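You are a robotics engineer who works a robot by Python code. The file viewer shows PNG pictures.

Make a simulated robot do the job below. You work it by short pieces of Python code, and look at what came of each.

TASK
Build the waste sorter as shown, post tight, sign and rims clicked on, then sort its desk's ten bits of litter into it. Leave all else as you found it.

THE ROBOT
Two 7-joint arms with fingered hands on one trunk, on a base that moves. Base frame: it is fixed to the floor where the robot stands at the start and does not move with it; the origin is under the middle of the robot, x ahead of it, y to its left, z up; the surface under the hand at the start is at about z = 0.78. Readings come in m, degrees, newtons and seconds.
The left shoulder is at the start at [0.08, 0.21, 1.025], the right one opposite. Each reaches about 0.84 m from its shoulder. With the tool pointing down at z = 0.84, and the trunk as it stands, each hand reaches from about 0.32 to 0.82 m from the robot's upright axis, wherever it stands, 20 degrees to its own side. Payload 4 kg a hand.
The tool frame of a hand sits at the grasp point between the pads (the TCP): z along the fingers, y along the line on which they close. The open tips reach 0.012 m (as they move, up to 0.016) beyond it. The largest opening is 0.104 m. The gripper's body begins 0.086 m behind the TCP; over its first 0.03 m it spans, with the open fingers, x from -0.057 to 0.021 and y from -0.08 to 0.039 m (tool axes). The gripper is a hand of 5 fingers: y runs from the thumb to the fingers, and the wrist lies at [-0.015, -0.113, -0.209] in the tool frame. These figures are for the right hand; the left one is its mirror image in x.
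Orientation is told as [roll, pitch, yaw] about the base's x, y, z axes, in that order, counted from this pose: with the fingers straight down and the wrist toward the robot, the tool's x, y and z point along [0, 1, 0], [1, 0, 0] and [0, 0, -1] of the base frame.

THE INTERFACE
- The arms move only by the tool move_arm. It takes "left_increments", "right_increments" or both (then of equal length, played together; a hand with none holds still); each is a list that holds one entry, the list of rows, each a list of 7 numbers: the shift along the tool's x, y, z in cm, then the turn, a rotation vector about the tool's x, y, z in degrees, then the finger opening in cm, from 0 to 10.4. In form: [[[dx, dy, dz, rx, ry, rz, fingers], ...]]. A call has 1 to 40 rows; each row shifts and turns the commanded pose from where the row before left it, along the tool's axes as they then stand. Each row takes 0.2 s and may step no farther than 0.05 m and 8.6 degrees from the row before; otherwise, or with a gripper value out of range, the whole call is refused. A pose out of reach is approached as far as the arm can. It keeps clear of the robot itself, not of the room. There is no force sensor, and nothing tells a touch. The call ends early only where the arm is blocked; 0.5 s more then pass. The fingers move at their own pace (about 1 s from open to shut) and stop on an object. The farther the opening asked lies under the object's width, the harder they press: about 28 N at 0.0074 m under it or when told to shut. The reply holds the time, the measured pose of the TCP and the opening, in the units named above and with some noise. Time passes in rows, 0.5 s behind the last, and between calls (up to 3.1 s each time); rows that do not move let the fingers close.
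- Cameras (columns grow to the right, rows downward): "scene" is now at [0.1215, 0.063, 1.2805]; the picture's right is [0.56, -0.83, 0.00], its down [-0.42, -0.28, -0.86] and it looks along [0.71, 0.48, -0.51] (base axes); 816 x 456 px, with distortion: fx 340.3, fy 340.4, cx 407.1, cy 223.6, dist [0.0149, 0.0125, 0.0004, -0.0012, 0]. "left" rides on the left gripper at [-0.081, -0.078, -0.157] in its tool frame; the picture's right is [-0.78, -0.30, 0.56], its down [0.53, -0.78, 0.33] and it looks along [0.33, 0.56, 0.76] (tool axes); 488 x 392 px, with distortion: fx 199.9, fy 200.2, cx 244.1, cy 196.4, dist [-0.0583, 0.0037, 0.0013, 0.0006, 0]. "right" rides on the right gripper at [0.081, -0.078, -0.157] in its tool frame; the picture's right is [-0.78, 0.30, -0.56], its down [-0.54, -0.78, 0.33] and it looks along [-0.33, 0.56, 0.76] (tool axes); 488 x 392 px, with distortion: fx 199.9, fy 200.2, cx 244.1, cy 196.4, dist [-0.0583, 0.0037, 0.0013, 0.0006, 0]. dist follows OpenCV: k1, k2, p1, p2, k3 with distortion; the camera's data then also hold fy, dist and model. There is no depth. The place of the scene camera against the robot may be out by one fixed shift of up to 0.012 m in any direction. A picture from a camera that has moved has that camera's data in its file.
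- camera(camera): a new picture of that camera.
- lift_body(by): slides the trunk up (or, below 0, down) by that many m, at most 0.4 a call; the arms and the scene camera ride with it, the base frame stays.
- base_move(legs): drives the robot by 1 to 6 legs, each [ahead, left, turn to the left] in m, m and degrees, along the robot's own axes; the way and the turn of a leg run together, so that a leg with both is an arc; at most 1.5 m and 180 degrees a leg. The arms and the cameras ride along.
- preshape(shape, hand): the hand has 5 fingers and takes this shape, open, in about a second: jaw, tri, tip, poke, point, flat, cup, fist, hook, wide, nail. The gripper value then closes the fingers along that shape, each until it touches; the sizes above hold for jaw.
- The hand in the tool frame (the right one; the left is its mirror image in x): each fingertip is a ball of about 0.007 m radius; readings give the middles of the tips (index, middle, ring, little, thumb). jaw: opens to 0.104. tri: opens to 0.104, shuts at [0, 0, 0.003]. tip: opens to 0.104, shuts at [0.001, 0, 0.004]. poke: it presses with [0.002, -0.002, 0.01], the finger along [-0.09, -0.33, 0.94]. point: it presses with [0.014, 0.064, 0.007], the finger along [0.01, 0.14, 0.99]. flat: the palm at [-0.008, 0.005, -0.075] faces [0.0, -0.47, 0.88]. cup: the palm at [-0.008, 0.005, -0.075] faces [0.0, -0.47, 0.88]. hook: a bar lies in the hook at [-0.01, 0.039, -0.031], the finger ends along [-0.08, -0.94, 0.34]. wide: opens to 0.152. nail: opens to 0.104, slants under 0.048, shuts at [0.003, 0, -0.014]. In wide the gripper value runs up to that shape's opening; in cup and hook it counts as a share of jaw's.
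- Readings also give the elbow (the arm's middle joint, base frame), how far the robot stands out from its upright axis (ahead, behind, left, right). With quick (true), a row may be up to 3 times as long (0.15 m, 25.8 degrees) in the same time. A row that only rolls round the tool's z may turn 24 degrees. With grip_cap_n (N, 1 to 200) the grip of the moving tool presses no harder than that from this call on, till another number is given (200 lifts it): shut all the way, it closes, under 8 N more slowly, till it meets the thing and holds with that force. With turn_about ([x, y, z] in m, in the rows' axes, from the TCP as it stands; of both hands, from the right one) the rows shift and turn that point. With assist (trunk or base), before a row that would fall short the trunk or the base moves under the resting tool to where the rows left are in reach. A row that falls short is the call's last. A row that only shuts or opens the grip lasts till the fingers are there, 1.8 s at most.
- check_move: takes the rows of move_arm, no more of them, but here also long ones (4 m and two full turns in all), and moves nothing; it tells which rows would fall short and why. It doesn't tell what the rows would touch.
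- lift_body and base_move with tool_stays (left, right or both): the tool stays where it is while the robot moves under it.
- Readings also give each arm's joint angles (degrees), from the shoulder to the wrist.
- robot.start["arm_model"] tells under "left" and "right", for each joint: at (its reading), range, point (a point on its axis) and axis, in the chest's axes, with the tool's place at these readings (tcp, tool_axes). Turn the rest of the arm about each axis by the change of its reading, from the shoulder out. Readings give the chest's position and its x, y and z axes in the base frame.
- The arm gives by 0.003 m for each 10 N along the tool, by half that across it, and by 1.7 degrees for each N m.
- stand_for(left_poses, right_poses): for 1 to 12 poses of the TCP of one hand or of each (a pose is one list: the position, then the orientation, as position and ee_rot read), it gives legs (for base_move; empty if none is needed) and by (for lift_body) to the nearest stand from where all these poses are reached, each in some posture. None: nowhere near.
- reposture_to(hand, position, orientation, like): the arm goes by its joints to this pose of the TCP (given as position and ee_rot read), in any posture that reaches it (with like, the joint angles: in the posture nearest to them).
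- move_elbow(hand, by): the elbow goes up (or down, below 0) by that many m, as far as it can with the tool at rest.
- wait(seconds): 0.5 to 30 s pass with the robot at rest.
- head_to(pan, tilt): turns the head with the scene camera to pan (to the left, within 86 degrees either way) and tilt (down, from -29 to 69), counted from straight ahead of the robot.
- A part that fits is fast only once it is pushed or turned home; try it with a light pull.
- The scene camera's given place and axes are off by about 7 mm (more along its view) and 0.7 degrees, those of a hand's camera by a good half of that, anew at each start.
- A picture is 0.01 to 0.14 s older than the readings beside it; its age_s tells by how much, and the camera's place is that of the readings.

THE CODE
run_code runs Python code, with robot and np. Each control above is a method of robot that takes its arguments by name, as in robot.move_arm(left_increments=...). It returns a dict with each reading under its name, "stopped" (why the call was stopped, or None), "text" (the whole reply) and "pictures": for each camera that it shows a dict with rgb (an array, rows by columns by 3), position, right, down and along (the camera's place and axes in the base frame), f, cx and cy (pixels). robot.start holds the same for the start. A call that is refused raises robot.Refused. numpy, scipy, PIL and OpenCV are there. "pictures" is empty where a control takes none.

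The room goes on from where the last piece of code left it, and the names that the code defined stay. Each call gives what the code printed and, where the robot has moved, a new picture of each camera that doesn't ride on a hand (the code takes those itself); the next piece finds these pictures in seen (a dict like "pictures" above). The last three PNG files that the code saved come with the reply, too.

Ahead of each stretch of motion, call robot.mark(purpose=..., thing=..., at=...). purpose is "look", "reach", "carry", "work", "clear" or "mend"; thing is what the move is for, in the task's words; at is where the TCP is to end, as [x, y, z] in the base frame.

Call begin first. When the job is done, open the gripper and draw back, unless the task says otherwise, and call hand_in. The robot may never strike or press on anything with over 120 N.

Request:
begin()

```text
The code runs in /workdir/runs/start0.
t: 0.0
left_position: [0.364, 0.4347, 0.935]
left_ee_rot: [-0.2, 0.1, 0.0]
left_opening: 0.1037
left_shape: jaw
left_fingertips: [[-0.0061, 0.0573, 0.004], [0.0109, 0.0596, 0.0035], [0.0282, 0.0606, 0.0006], [0.043, 0.0569, -0.0188], [0.0002, -0.0592, 0.0017]]
left_joint angles: [80.1, 63.9, -29.1, 109.2, 69.1, -115.3, 0.7]
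left_elbow: [0.1155, 0.4675, 0.8743]
right_position: [0.4235, 0.0612, 0.97]
right_ee_rot: [0.0, 0.2, 0.0]
right_opening: 0.1037
right_shape: jaw
right_fingertips: [[0.006, 0.0579, 0.0037], [-0.0106, 0.0591, 0.0034], [-0.0287, 0.0587, -0.0002], [-0.0434, 0.0572, -0.0197], [0.0004, -0.0586, 0.0019]]
right_joint angles: [-67.9, 71.0, 24.6, 95.1, -61.0, -115.3, 2.5]
right_elbow: [0.1772, 0.0496, 0.9072]
trunk travel left (down, up): [-0.4, 0.44]
robot x, y, heading: [-0.0026, 0.0008, -0.0]
stands out: [0.5, 0.27, 0.539, 0.292]
chest position: [0.0008, 0.0018, 1.0244]
chest axes: [[1.0, 0.0, -0.0018], [0.0, 1.0, -0.0021], [0.0018, 0.0021, 1.0]]
head pan, tilt: [34.1, 30.3]
at 0 s; pictures: scene
```

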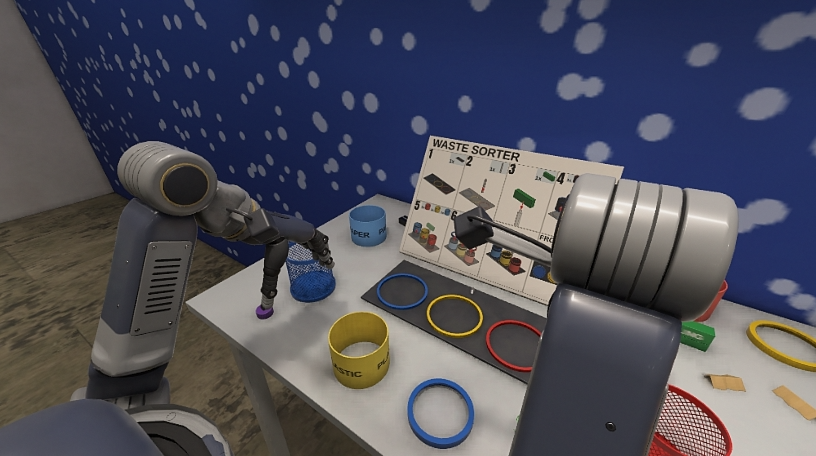

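```python
from PIL import Image
import cv2, json
print(robot.start.keys())
print(robot.start['arm_model'])
def save(p,name,s=2):
    im=Image.fromarray(p['rgb']); im=im.resize((int(im.width*s),int(im.height*s)),Image.LANCZOS); im.save(name)
P={}
for c in ['scene','left','right']:
    r=robot.camera(camera=c)
    p=r['pictures'][c]; P[c+'0']=p
    print({k:v for k,v in p.items() if k!='rgb'})
    save(p,c+'0.png')
```

```text
dict_keys(['stopped', 'text', 't', 'left_position', 'left_ee_rot', 'left_opening', 'left_shape', 'left_fingertips', 'left_joint angles', 'left_elbow', 'right_position', 'right_ee_rot', 'right_opening', 'right_shape', 'right_fingertips', 'right_joint angles', 'right_elbow', 'trunk travel left (down, up)', 'robot x, y, heading', 'stands out', 'chest position', 'chest axes', 'head pan, tilt', 'pictures', 'arm_model'])
{'left': {'at': [80.11, 63.88, -29.09, 109.2, 69.11, -115.31, 0.69], 'range': [[-107.0, 107.0], [-66.0, 124.0], [-147.0, 147.0], [2.0, 147.0], [-164.0, 164.0], [-115.0, 115.0], [-172.0, 172.0]], 'point': [[0.0781, 0.2077, 0.0707], [0.0782, 0.2079, 0.0007], [0.0921, 0.2876, -0.0388], [0.1138, 0.4676, -0.1465], [0.1517, 0.4477, -0.0583], [0.246, 0.4449, 0.1225], [0.2883, 0.4451, 0.0667]], 'axis': [[-0.0018, -0.0021, 1.0], [0.9851, -0.1717, 0.0014], [-0.1549, -0.8854, 0.4382], [0.8249, -0.36, -0.4358], [-0.4625, 0.0136, -0.8865], [-0.0095, -0.9999, -0.0103], [-0.6038, -0.0025, 0.7971]], 'slides': [False, False, False, False, False, False, False], 'tcp': [0.36, 0.4306, -0.0864], 'tool_axes': [[0.0, 1.0, 0.0031], [1.0, 0.0, 0.0025], [0.0025, 0.0031, -1.0]]}, 'right': {'at': [-67.87, 71.0, 24.65, 95.1, -60.95, -115.3, 2.52], 'range': [[-107.0, 107.0], [-66.0, 124.0], [-147.0, 147.0], [2.0, 147.0], [-164.0, 164.0], [-115.0, 115.0], [-172.0, 172.0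]], 'point': [[0.0781, -0.2122, 0.0698], [0.0782, -0.2121, -0.0002], [0.1103, -0.1332, -0.0293], [0.1753, 0.0485, -0.1144], [0.2117, 0.0344, -0.0244], [0.3061, 0.0419, 0.1563], [0.3483, 0.0421, 0.1005]], 'axis': [[0.0018, 0.0021, -1.0], [0.9263, -0.3768, 0.0009], [0.3568, 0.8765, -0.3231], [0.7914, -0.4674, -0.3939], [0.4626, 0.0369, 0.8858], [0.035, -0.9991, 0.0233], [0.6032, 0.0025, -0.7976]], 'slides': [False, False, False, False, False, False, False], 'tcp': [0.4199, 0.0576, -0.0527], 'tool_axes': [[0.0001, 1.0, 0.0033], [1.0, -0.0001, 0.0017], [0.0017, 0.0033, -1.0]]}}
{'position': array([0.1215, 0.063 , 1.2805]), 'right': array([ 5.605e-01, -8.282e-01,  7.000e-04]), 'down': array([-0.4196, -0.2847, -0.8619]), 'along': array([ 0.714 ,  0.4828, -0.5071]), 'f': 340.3, 'cx': 407.1, 'cy': 223.6, 'fy': 340.4, 'dist': array([ 0.0149,  0.0125,  0.0004, -0.0012,  0.    ]), 'model': 'radial', 'age_s': 0.041}
{'position': array([0.2845, 0.354 , 1.0913]), 'right': array([-0.2967, -0.7762, -0.5562]), 'down': array([-0.777 ,  0.5348, -0.3319]), 'along': array([ 0.5552,  0.3337, -0.7619]), 'f': 199.9, 'cx': 244.1, 'cy': 196.4, 'fy': 200.2, 'dist': array([-0.0583,  0.0037,  0.0013,  0.0006,  0.    ]), 'model': 'radial', 'age_s': 0.036}
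{'position': array([0.3457, 0.1429, 1.1277]), 'right': array([ 0.297 , -0.7763,  0.5561]), 'down': array([-0.7775, -0.5347, -0.331 ]), 'along': array([ 0.5543, -0.334 , -0.7624]), 'f': 199.9, 'cx': 244.1, 'cy': 196.4, 'fy': 200.2, 'dist': array([-0.0583,  0.0037,  0.0013,  0.0006,  0.    ]), 'model': 'radial', 'age_s': 0.043}
at 0 s; pictures: scene0.png, left0.png, right0.png
```

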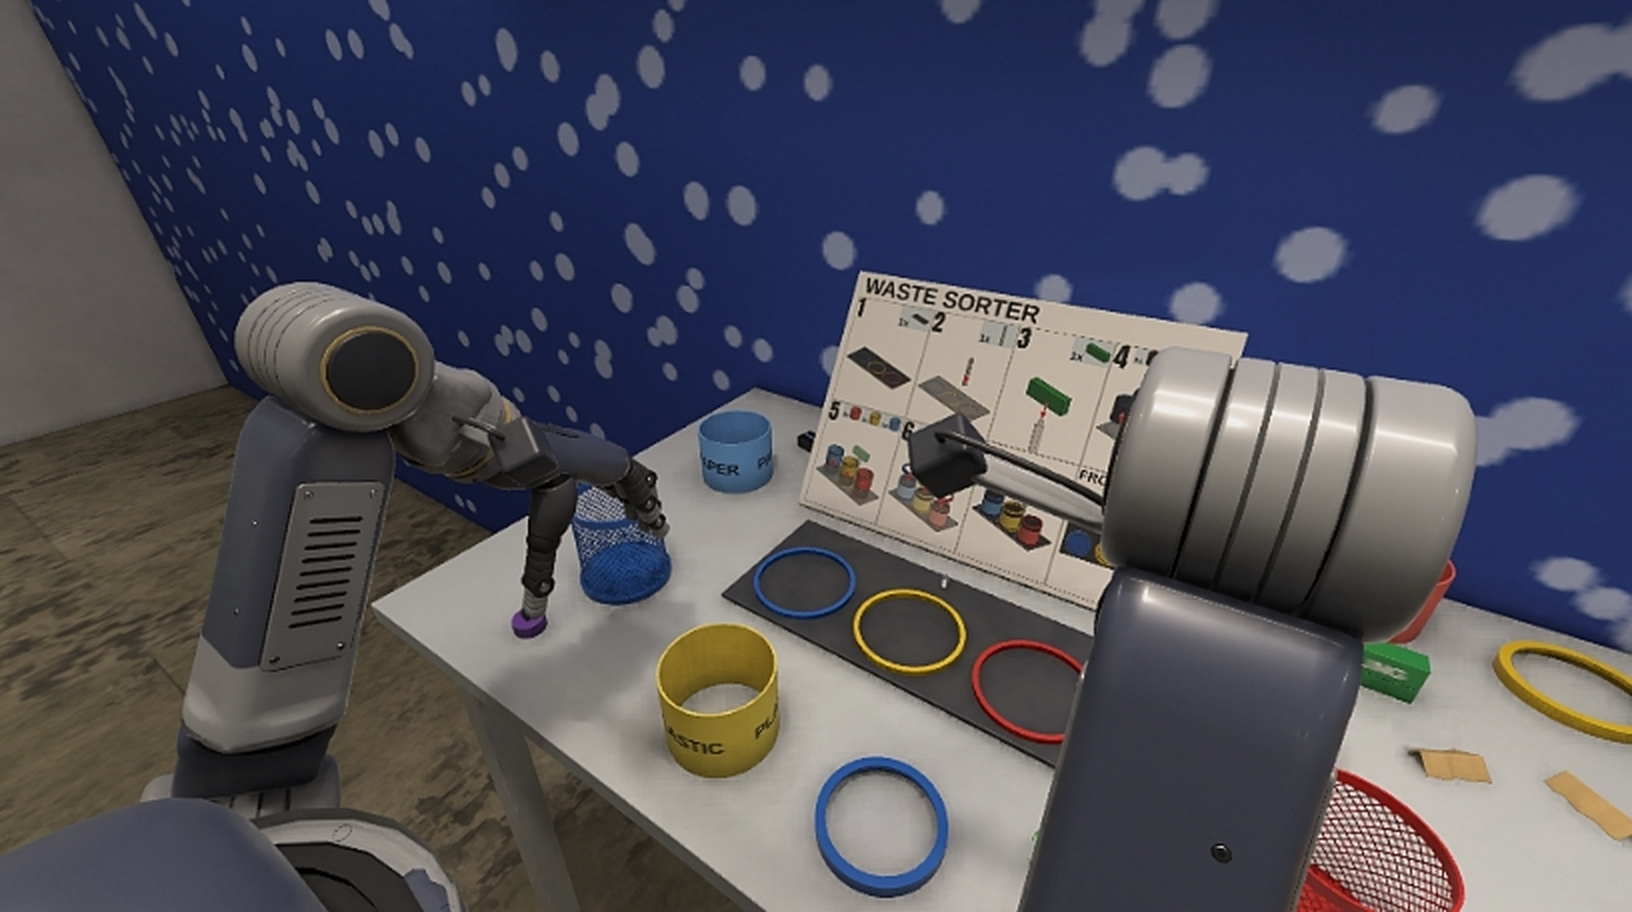

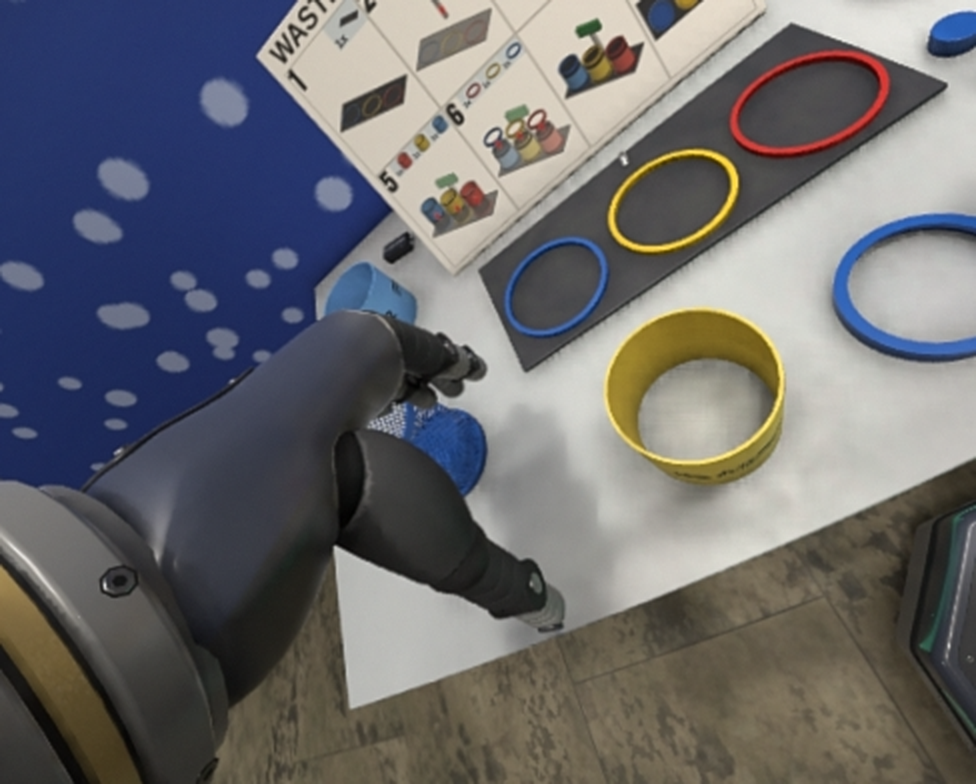

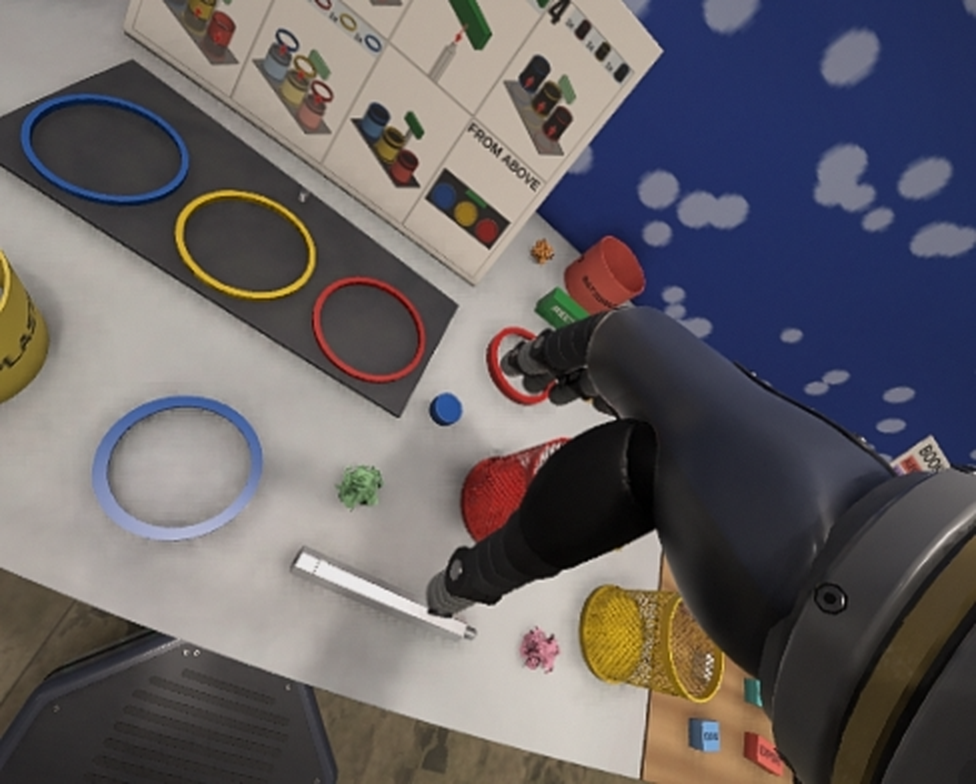

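```python
def crop(p,box,name,s=6):
    im=Image.fromarray(p['rgb']).crop(box); im=im.resize((int(im.width*s),int(im.height*s)),Image.BICUBIC); im.save(name)
crop(P['scene0'],(390,125,630,310),'a.png',6)
crop(P['right0'],(50,0,340,150),'b.png',5)
crop(P['left0'],(120,0,400,145),'c.png',5)
```

```text
at 0 s; pictures: a.png, b.png, c.png
```

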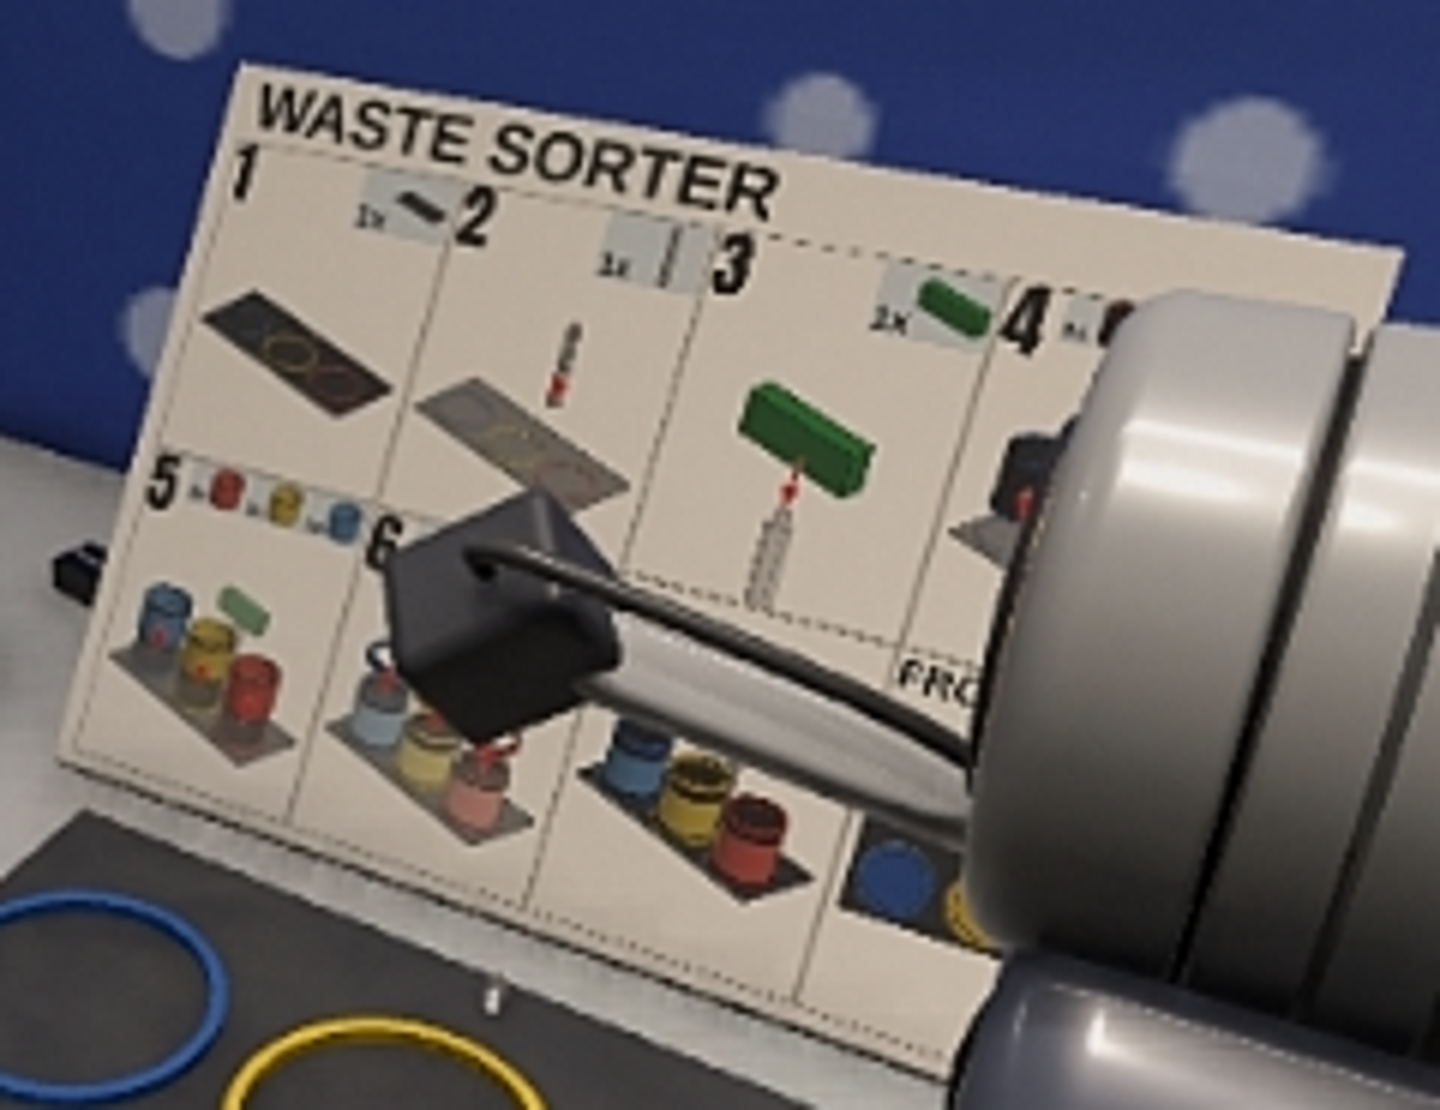

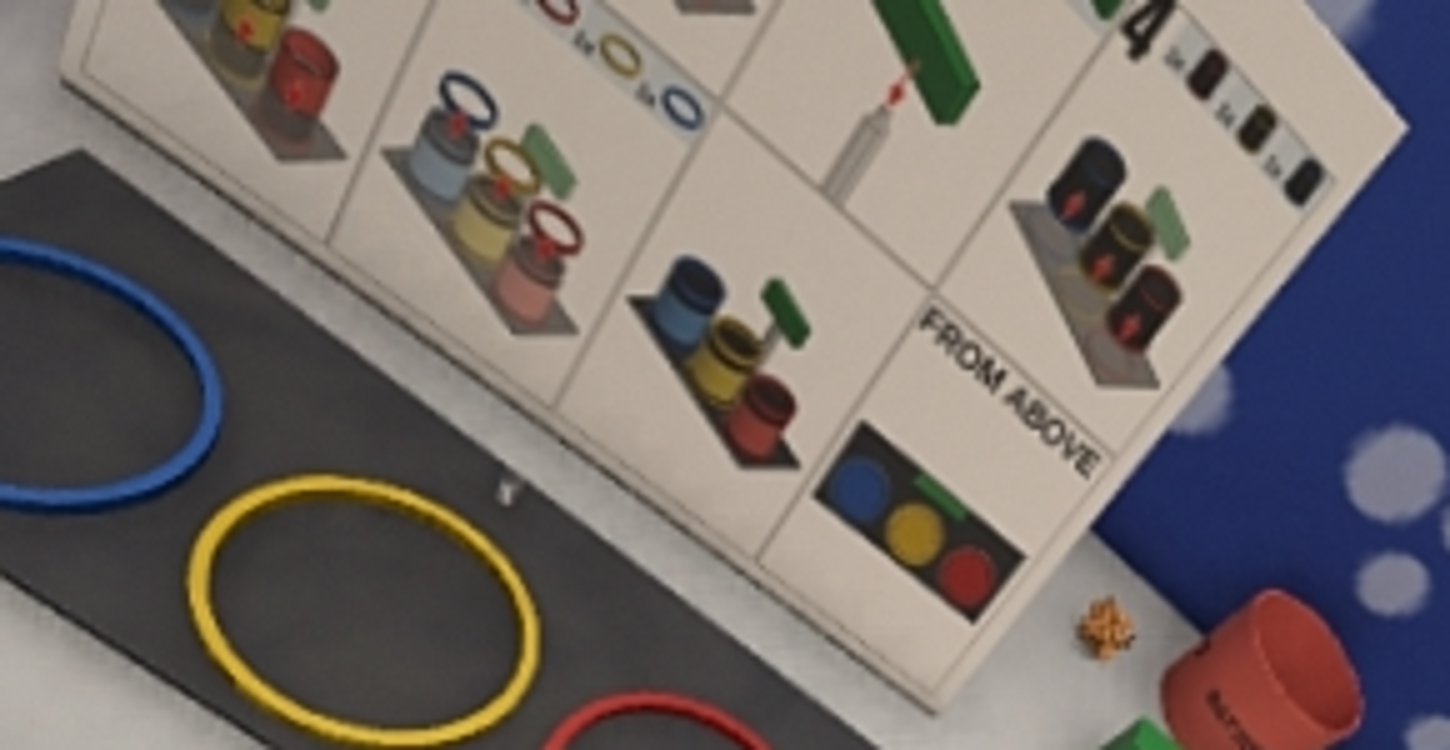

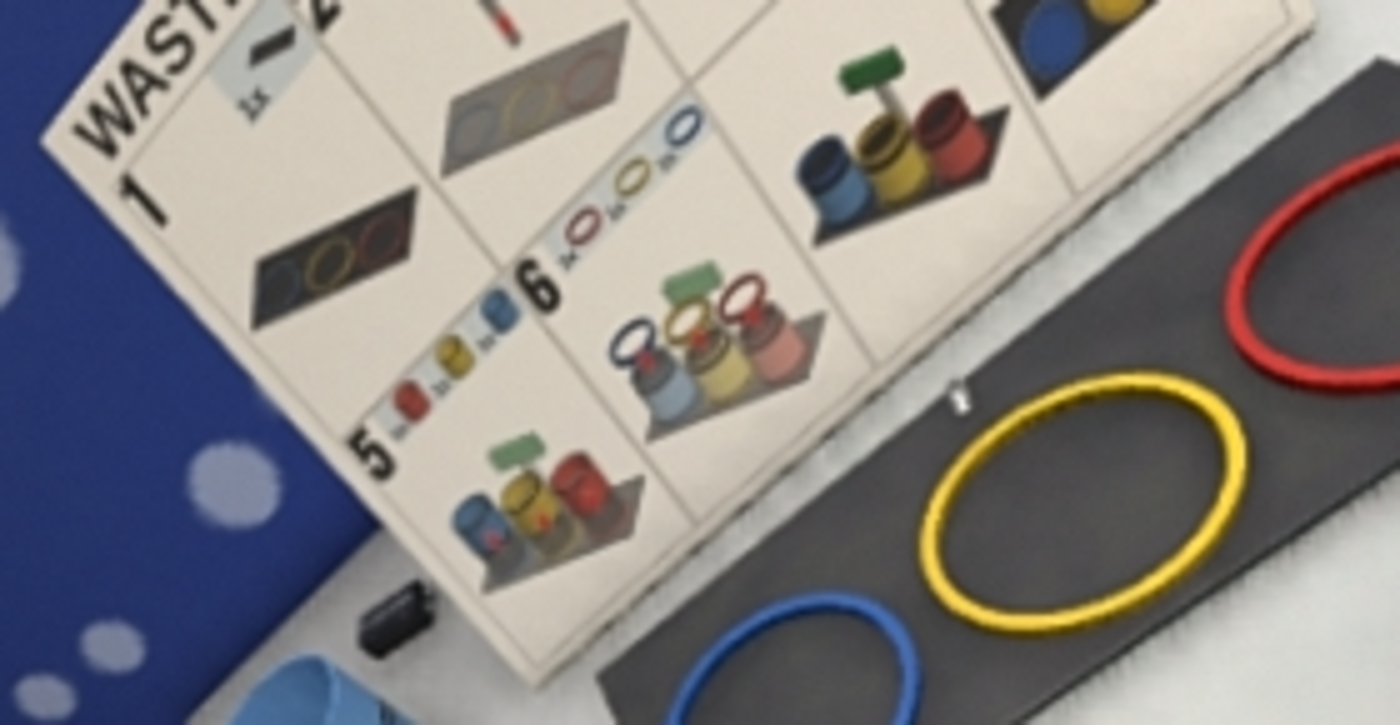

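```python
robot.mark(purpose="look", thing="desk with parts and litter", at=[0.4235,0.0612,0.97])
r=robot.head_to(pan=-25,tilt=38)
print(r['text'])
P['s1']=r['pictures'].get('scene') or robot.camera(camera='scene')['pictures']['scene']
save(P['s1'],'a.png')
```

```text
t: 1.7
left_position: [0.3641, 0.4351, 0.9351]
left_ee_rot: [-0.2, 0.1, 0.0]
left_opening: 0.1037
left_shape: jaw
left_fingertips: [[-0.0061, 0.0573, 0.004], [0.0109, 0.0596, 0.0035], [0.0282, 0.0606, 0.0006], [0.043, 0.0569, -0.0188], [0.0002, -0.0592, 0.0017]]
left_joint angles: [80.1, 63.9, -29.1, 109.0, 69.1, -115.3, 0.6]
left_elbow: [0.117, 0.4723, 0.8784]
right_position: [0.4234, 0.0609, 0.9697]
right_ee_rot: [-0.1, 0.3, 0.0]
right_opening: 0.1037
right_shape: jaw
right_fingertips: [[0.006, 0.0579, 0.0037], [-0.0106, 0.0591, 0.0034], [-0.0287, 0.0587, -0.0002], [-0.0434, 0.0572, -0.0197], [0.0004, -0.0586, 0.0019]]
right_joint angles: [-67.8, 71.0, 24.6, 95.1, -61.0, -115.4, 2.5]
right_elbow: [0.1772, 0.0496, 0.9072]
trunk travel left (down, up): [-0.4, 0.44]
robot x, y, heading: [-0.0026, 0.0008, -0.0]
stands out: [0.499, 0.27, 0.539, 0.292]
chest position: [0.0008, 0.0018, 1.0244]
chest axes: [[1.0, 0.0, -0.0018], [0.0, 1.0, -0.002], [0.0018, 0.002, 1.0]]
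head pan, tilt: [-24.9, 38.0]
at 2 s; pictures: scene, a.png
```

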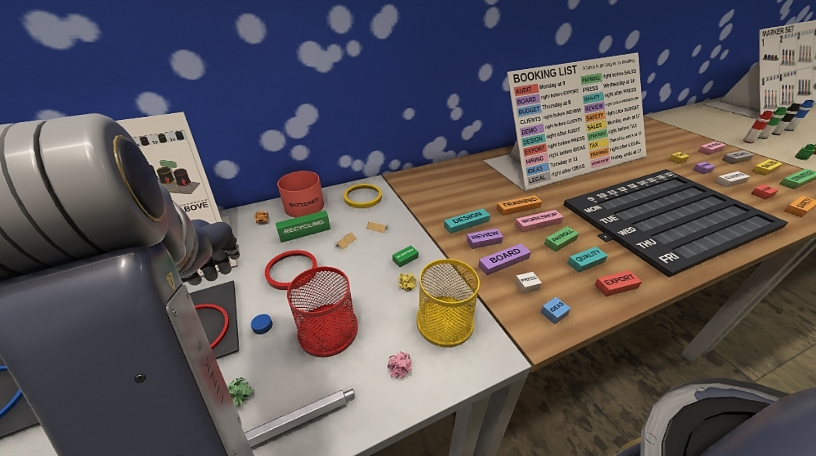

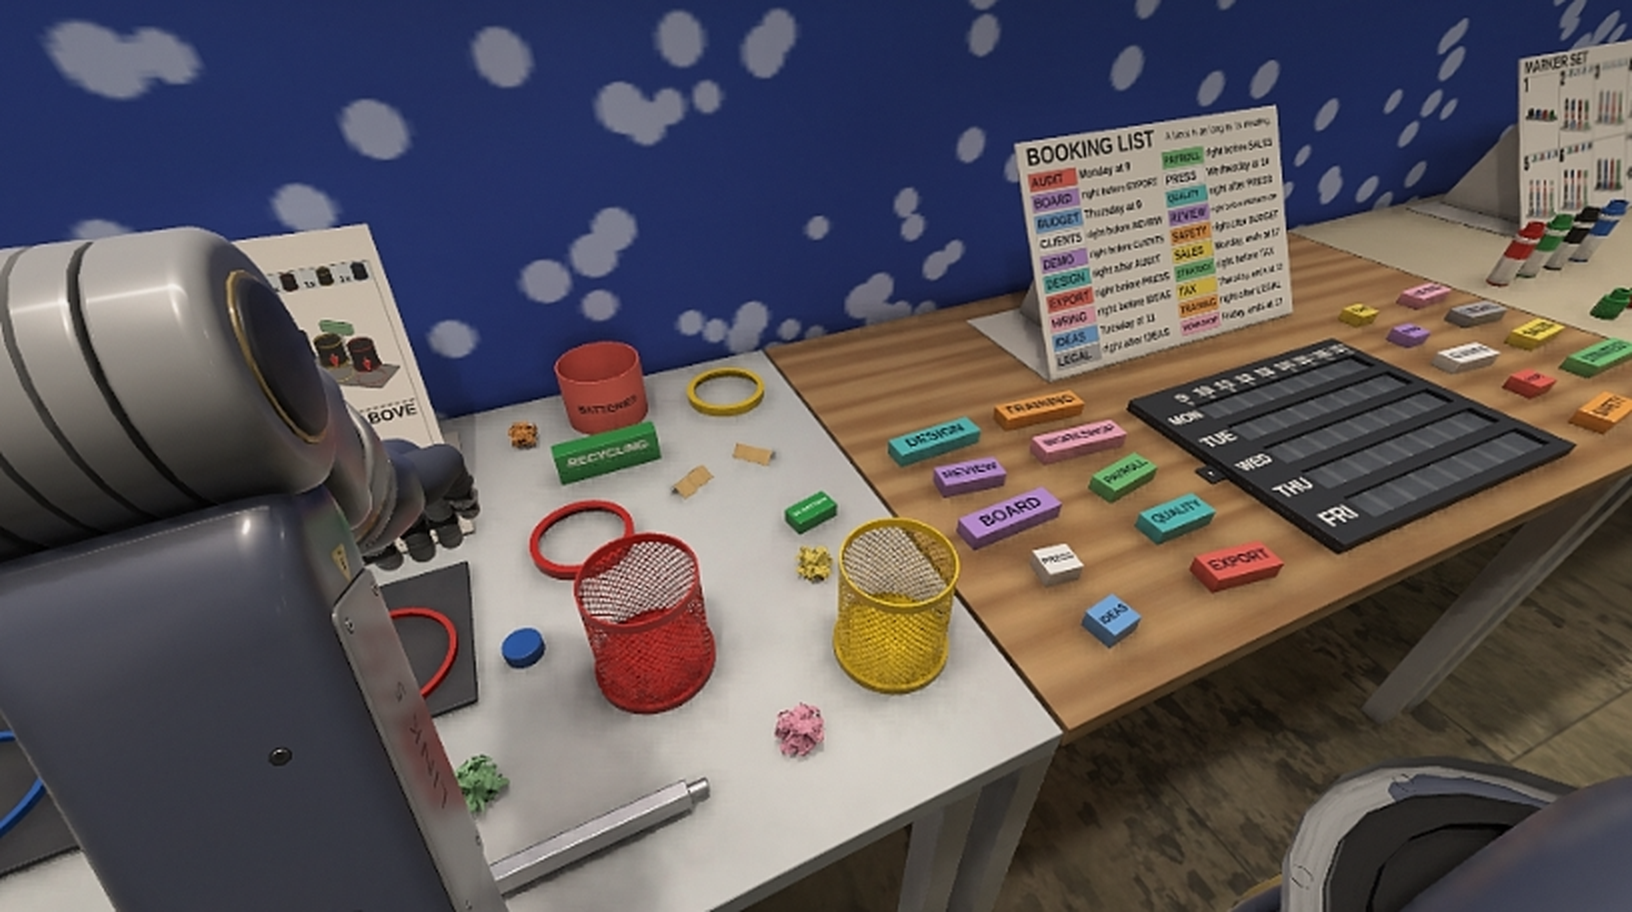

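```python
from scipy.spatial.transform import Rotation as Rot
def Kmat(p): return np.array([[p['f'],0,p['cx']],[0,p['fy'],p['cy']],[0,0,1.]])
def Rc(p):
    M=np.array([p['right'],p['down'],p['along']]).T
    U,_,V=np.linalg.svd(M); return U@V
def ray(p,u,v):
    n=cv2.undistortPoints(np.array([[[u,v]]],float),Kmat(p),np.array(p['dist'],float))[0,0]
    d=Rc(p)@np.array([n[0],n[1],1.]); return np.array(p['position'],float),d/np.linalg.norm(d)
def onz(p,u,v,z):
    o,d=ray(p,u,v); return o+d*(z-o[2])/d[2]
def proj(p,X):
    X=np.atleast_2d(np.array(X,float)); Xc=(X-p['position'])@Rc(p)
    uv,_=cv2.projectPoints(Xc,np.zeros(3),np.zeros(3),Kmat(p),np.array(p['dist'],float)); return uv[:,0]
def tri(obs):
    A=np.zeros((3,3));b=np.zeros(3);rs=[]
    for p,u,v in obs:
        o,d=ray(p,u,v);M=np.eye(3)-np.outer(d,d);A+=M;b+=M@o;rs.append((o,M))
    X=np.linalg.solve(A,b); return X,[float(np.linalg.norm(M@(X-o))) for o,M in rs]
from PIL import ImageDraw
def gcrop(p,box,name,s=6,step=10,pts=None):
    im=Image.fromarray(p['rgb']).crop(box); im=im.resize((int(im.width*s),int(im.height*s)),Image.BICUBIC)
    d=ImageDraw.Draw(im)
    for x in range((box[0]//step+1)*step,box[2],step):
        X=(x-box[0]+.5)*s; d.line([(X,0),(X,8)],fill=(255,0,255)); d.text((X+2,8),str(x),fill=(255,0,255))
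    for y in range((box[1]//step+1)*step,box[3],step):
        Y=(y-box[1]+.5)*s; d.line([(0,Y),(8,Y)],fill=(255,0,255)); d.text((10,Y-5),str(y),fill=(255,0,255))
    if pts is not None:
        for u,v in pts:
            X=(u-box[0]+.5)*s;Y=(v-box[1]+.5)*s; d.ellipse([X-1.5,Y-1.5,X+1.5,Y+1.5],fill=(0,255,255))
    im.save(name)
np.set_printoptions(precision=4,suppress=True,linewidth=160)
gcrop(P['s1'],(240,160,440,310),'a.png',7)
gcrop(P['s1'],(215,250,495,456),'b.png',5)
gcrop(P['right0'],(120,240,300,350),'c.png',7)
```

```text
at 2 s; pictures: a.png, b.png, c.png
```

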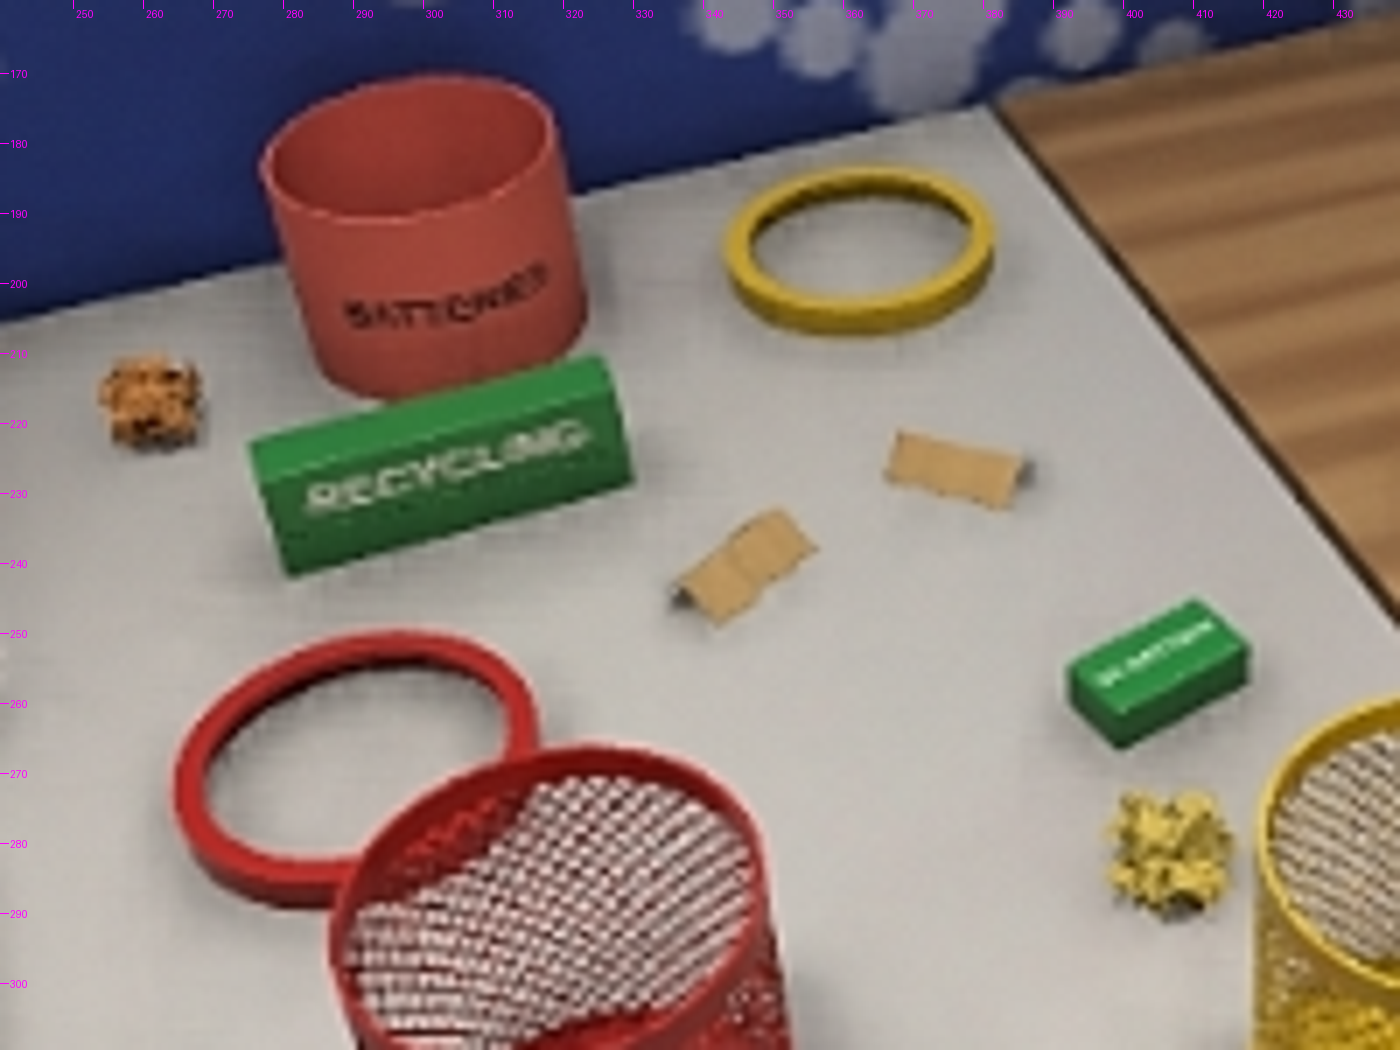

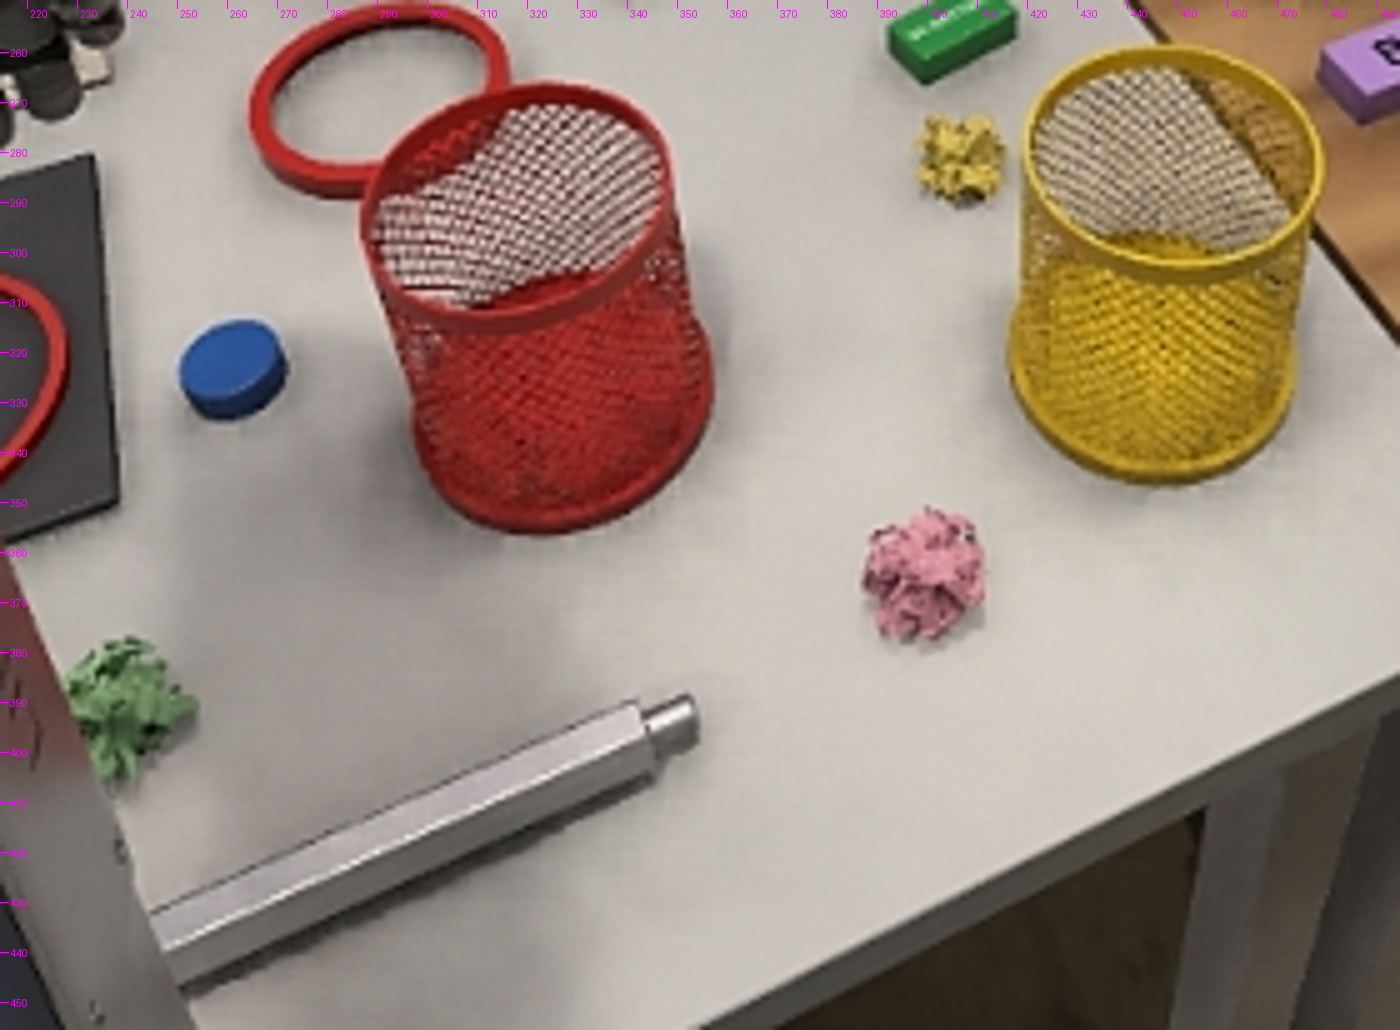

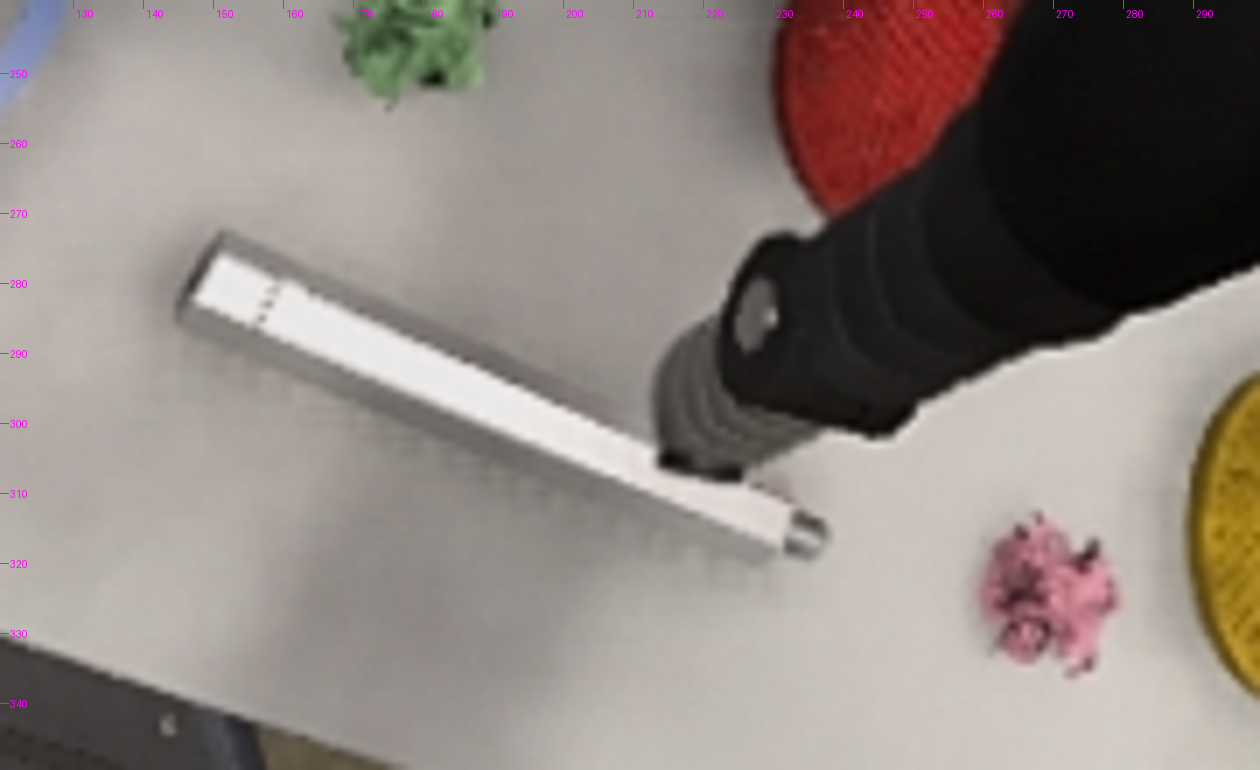

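```python
gcrop(P['scene0'],(350,250,560,390),'a.png',7)
gcrop(P['right0'],(0,20,240,220),'b.png',6)
gcrop(P['left0'],(230,0,488,195),'c.png',6)
```

```text
at 2 s; pictures: a.png, b.png, c.png
```

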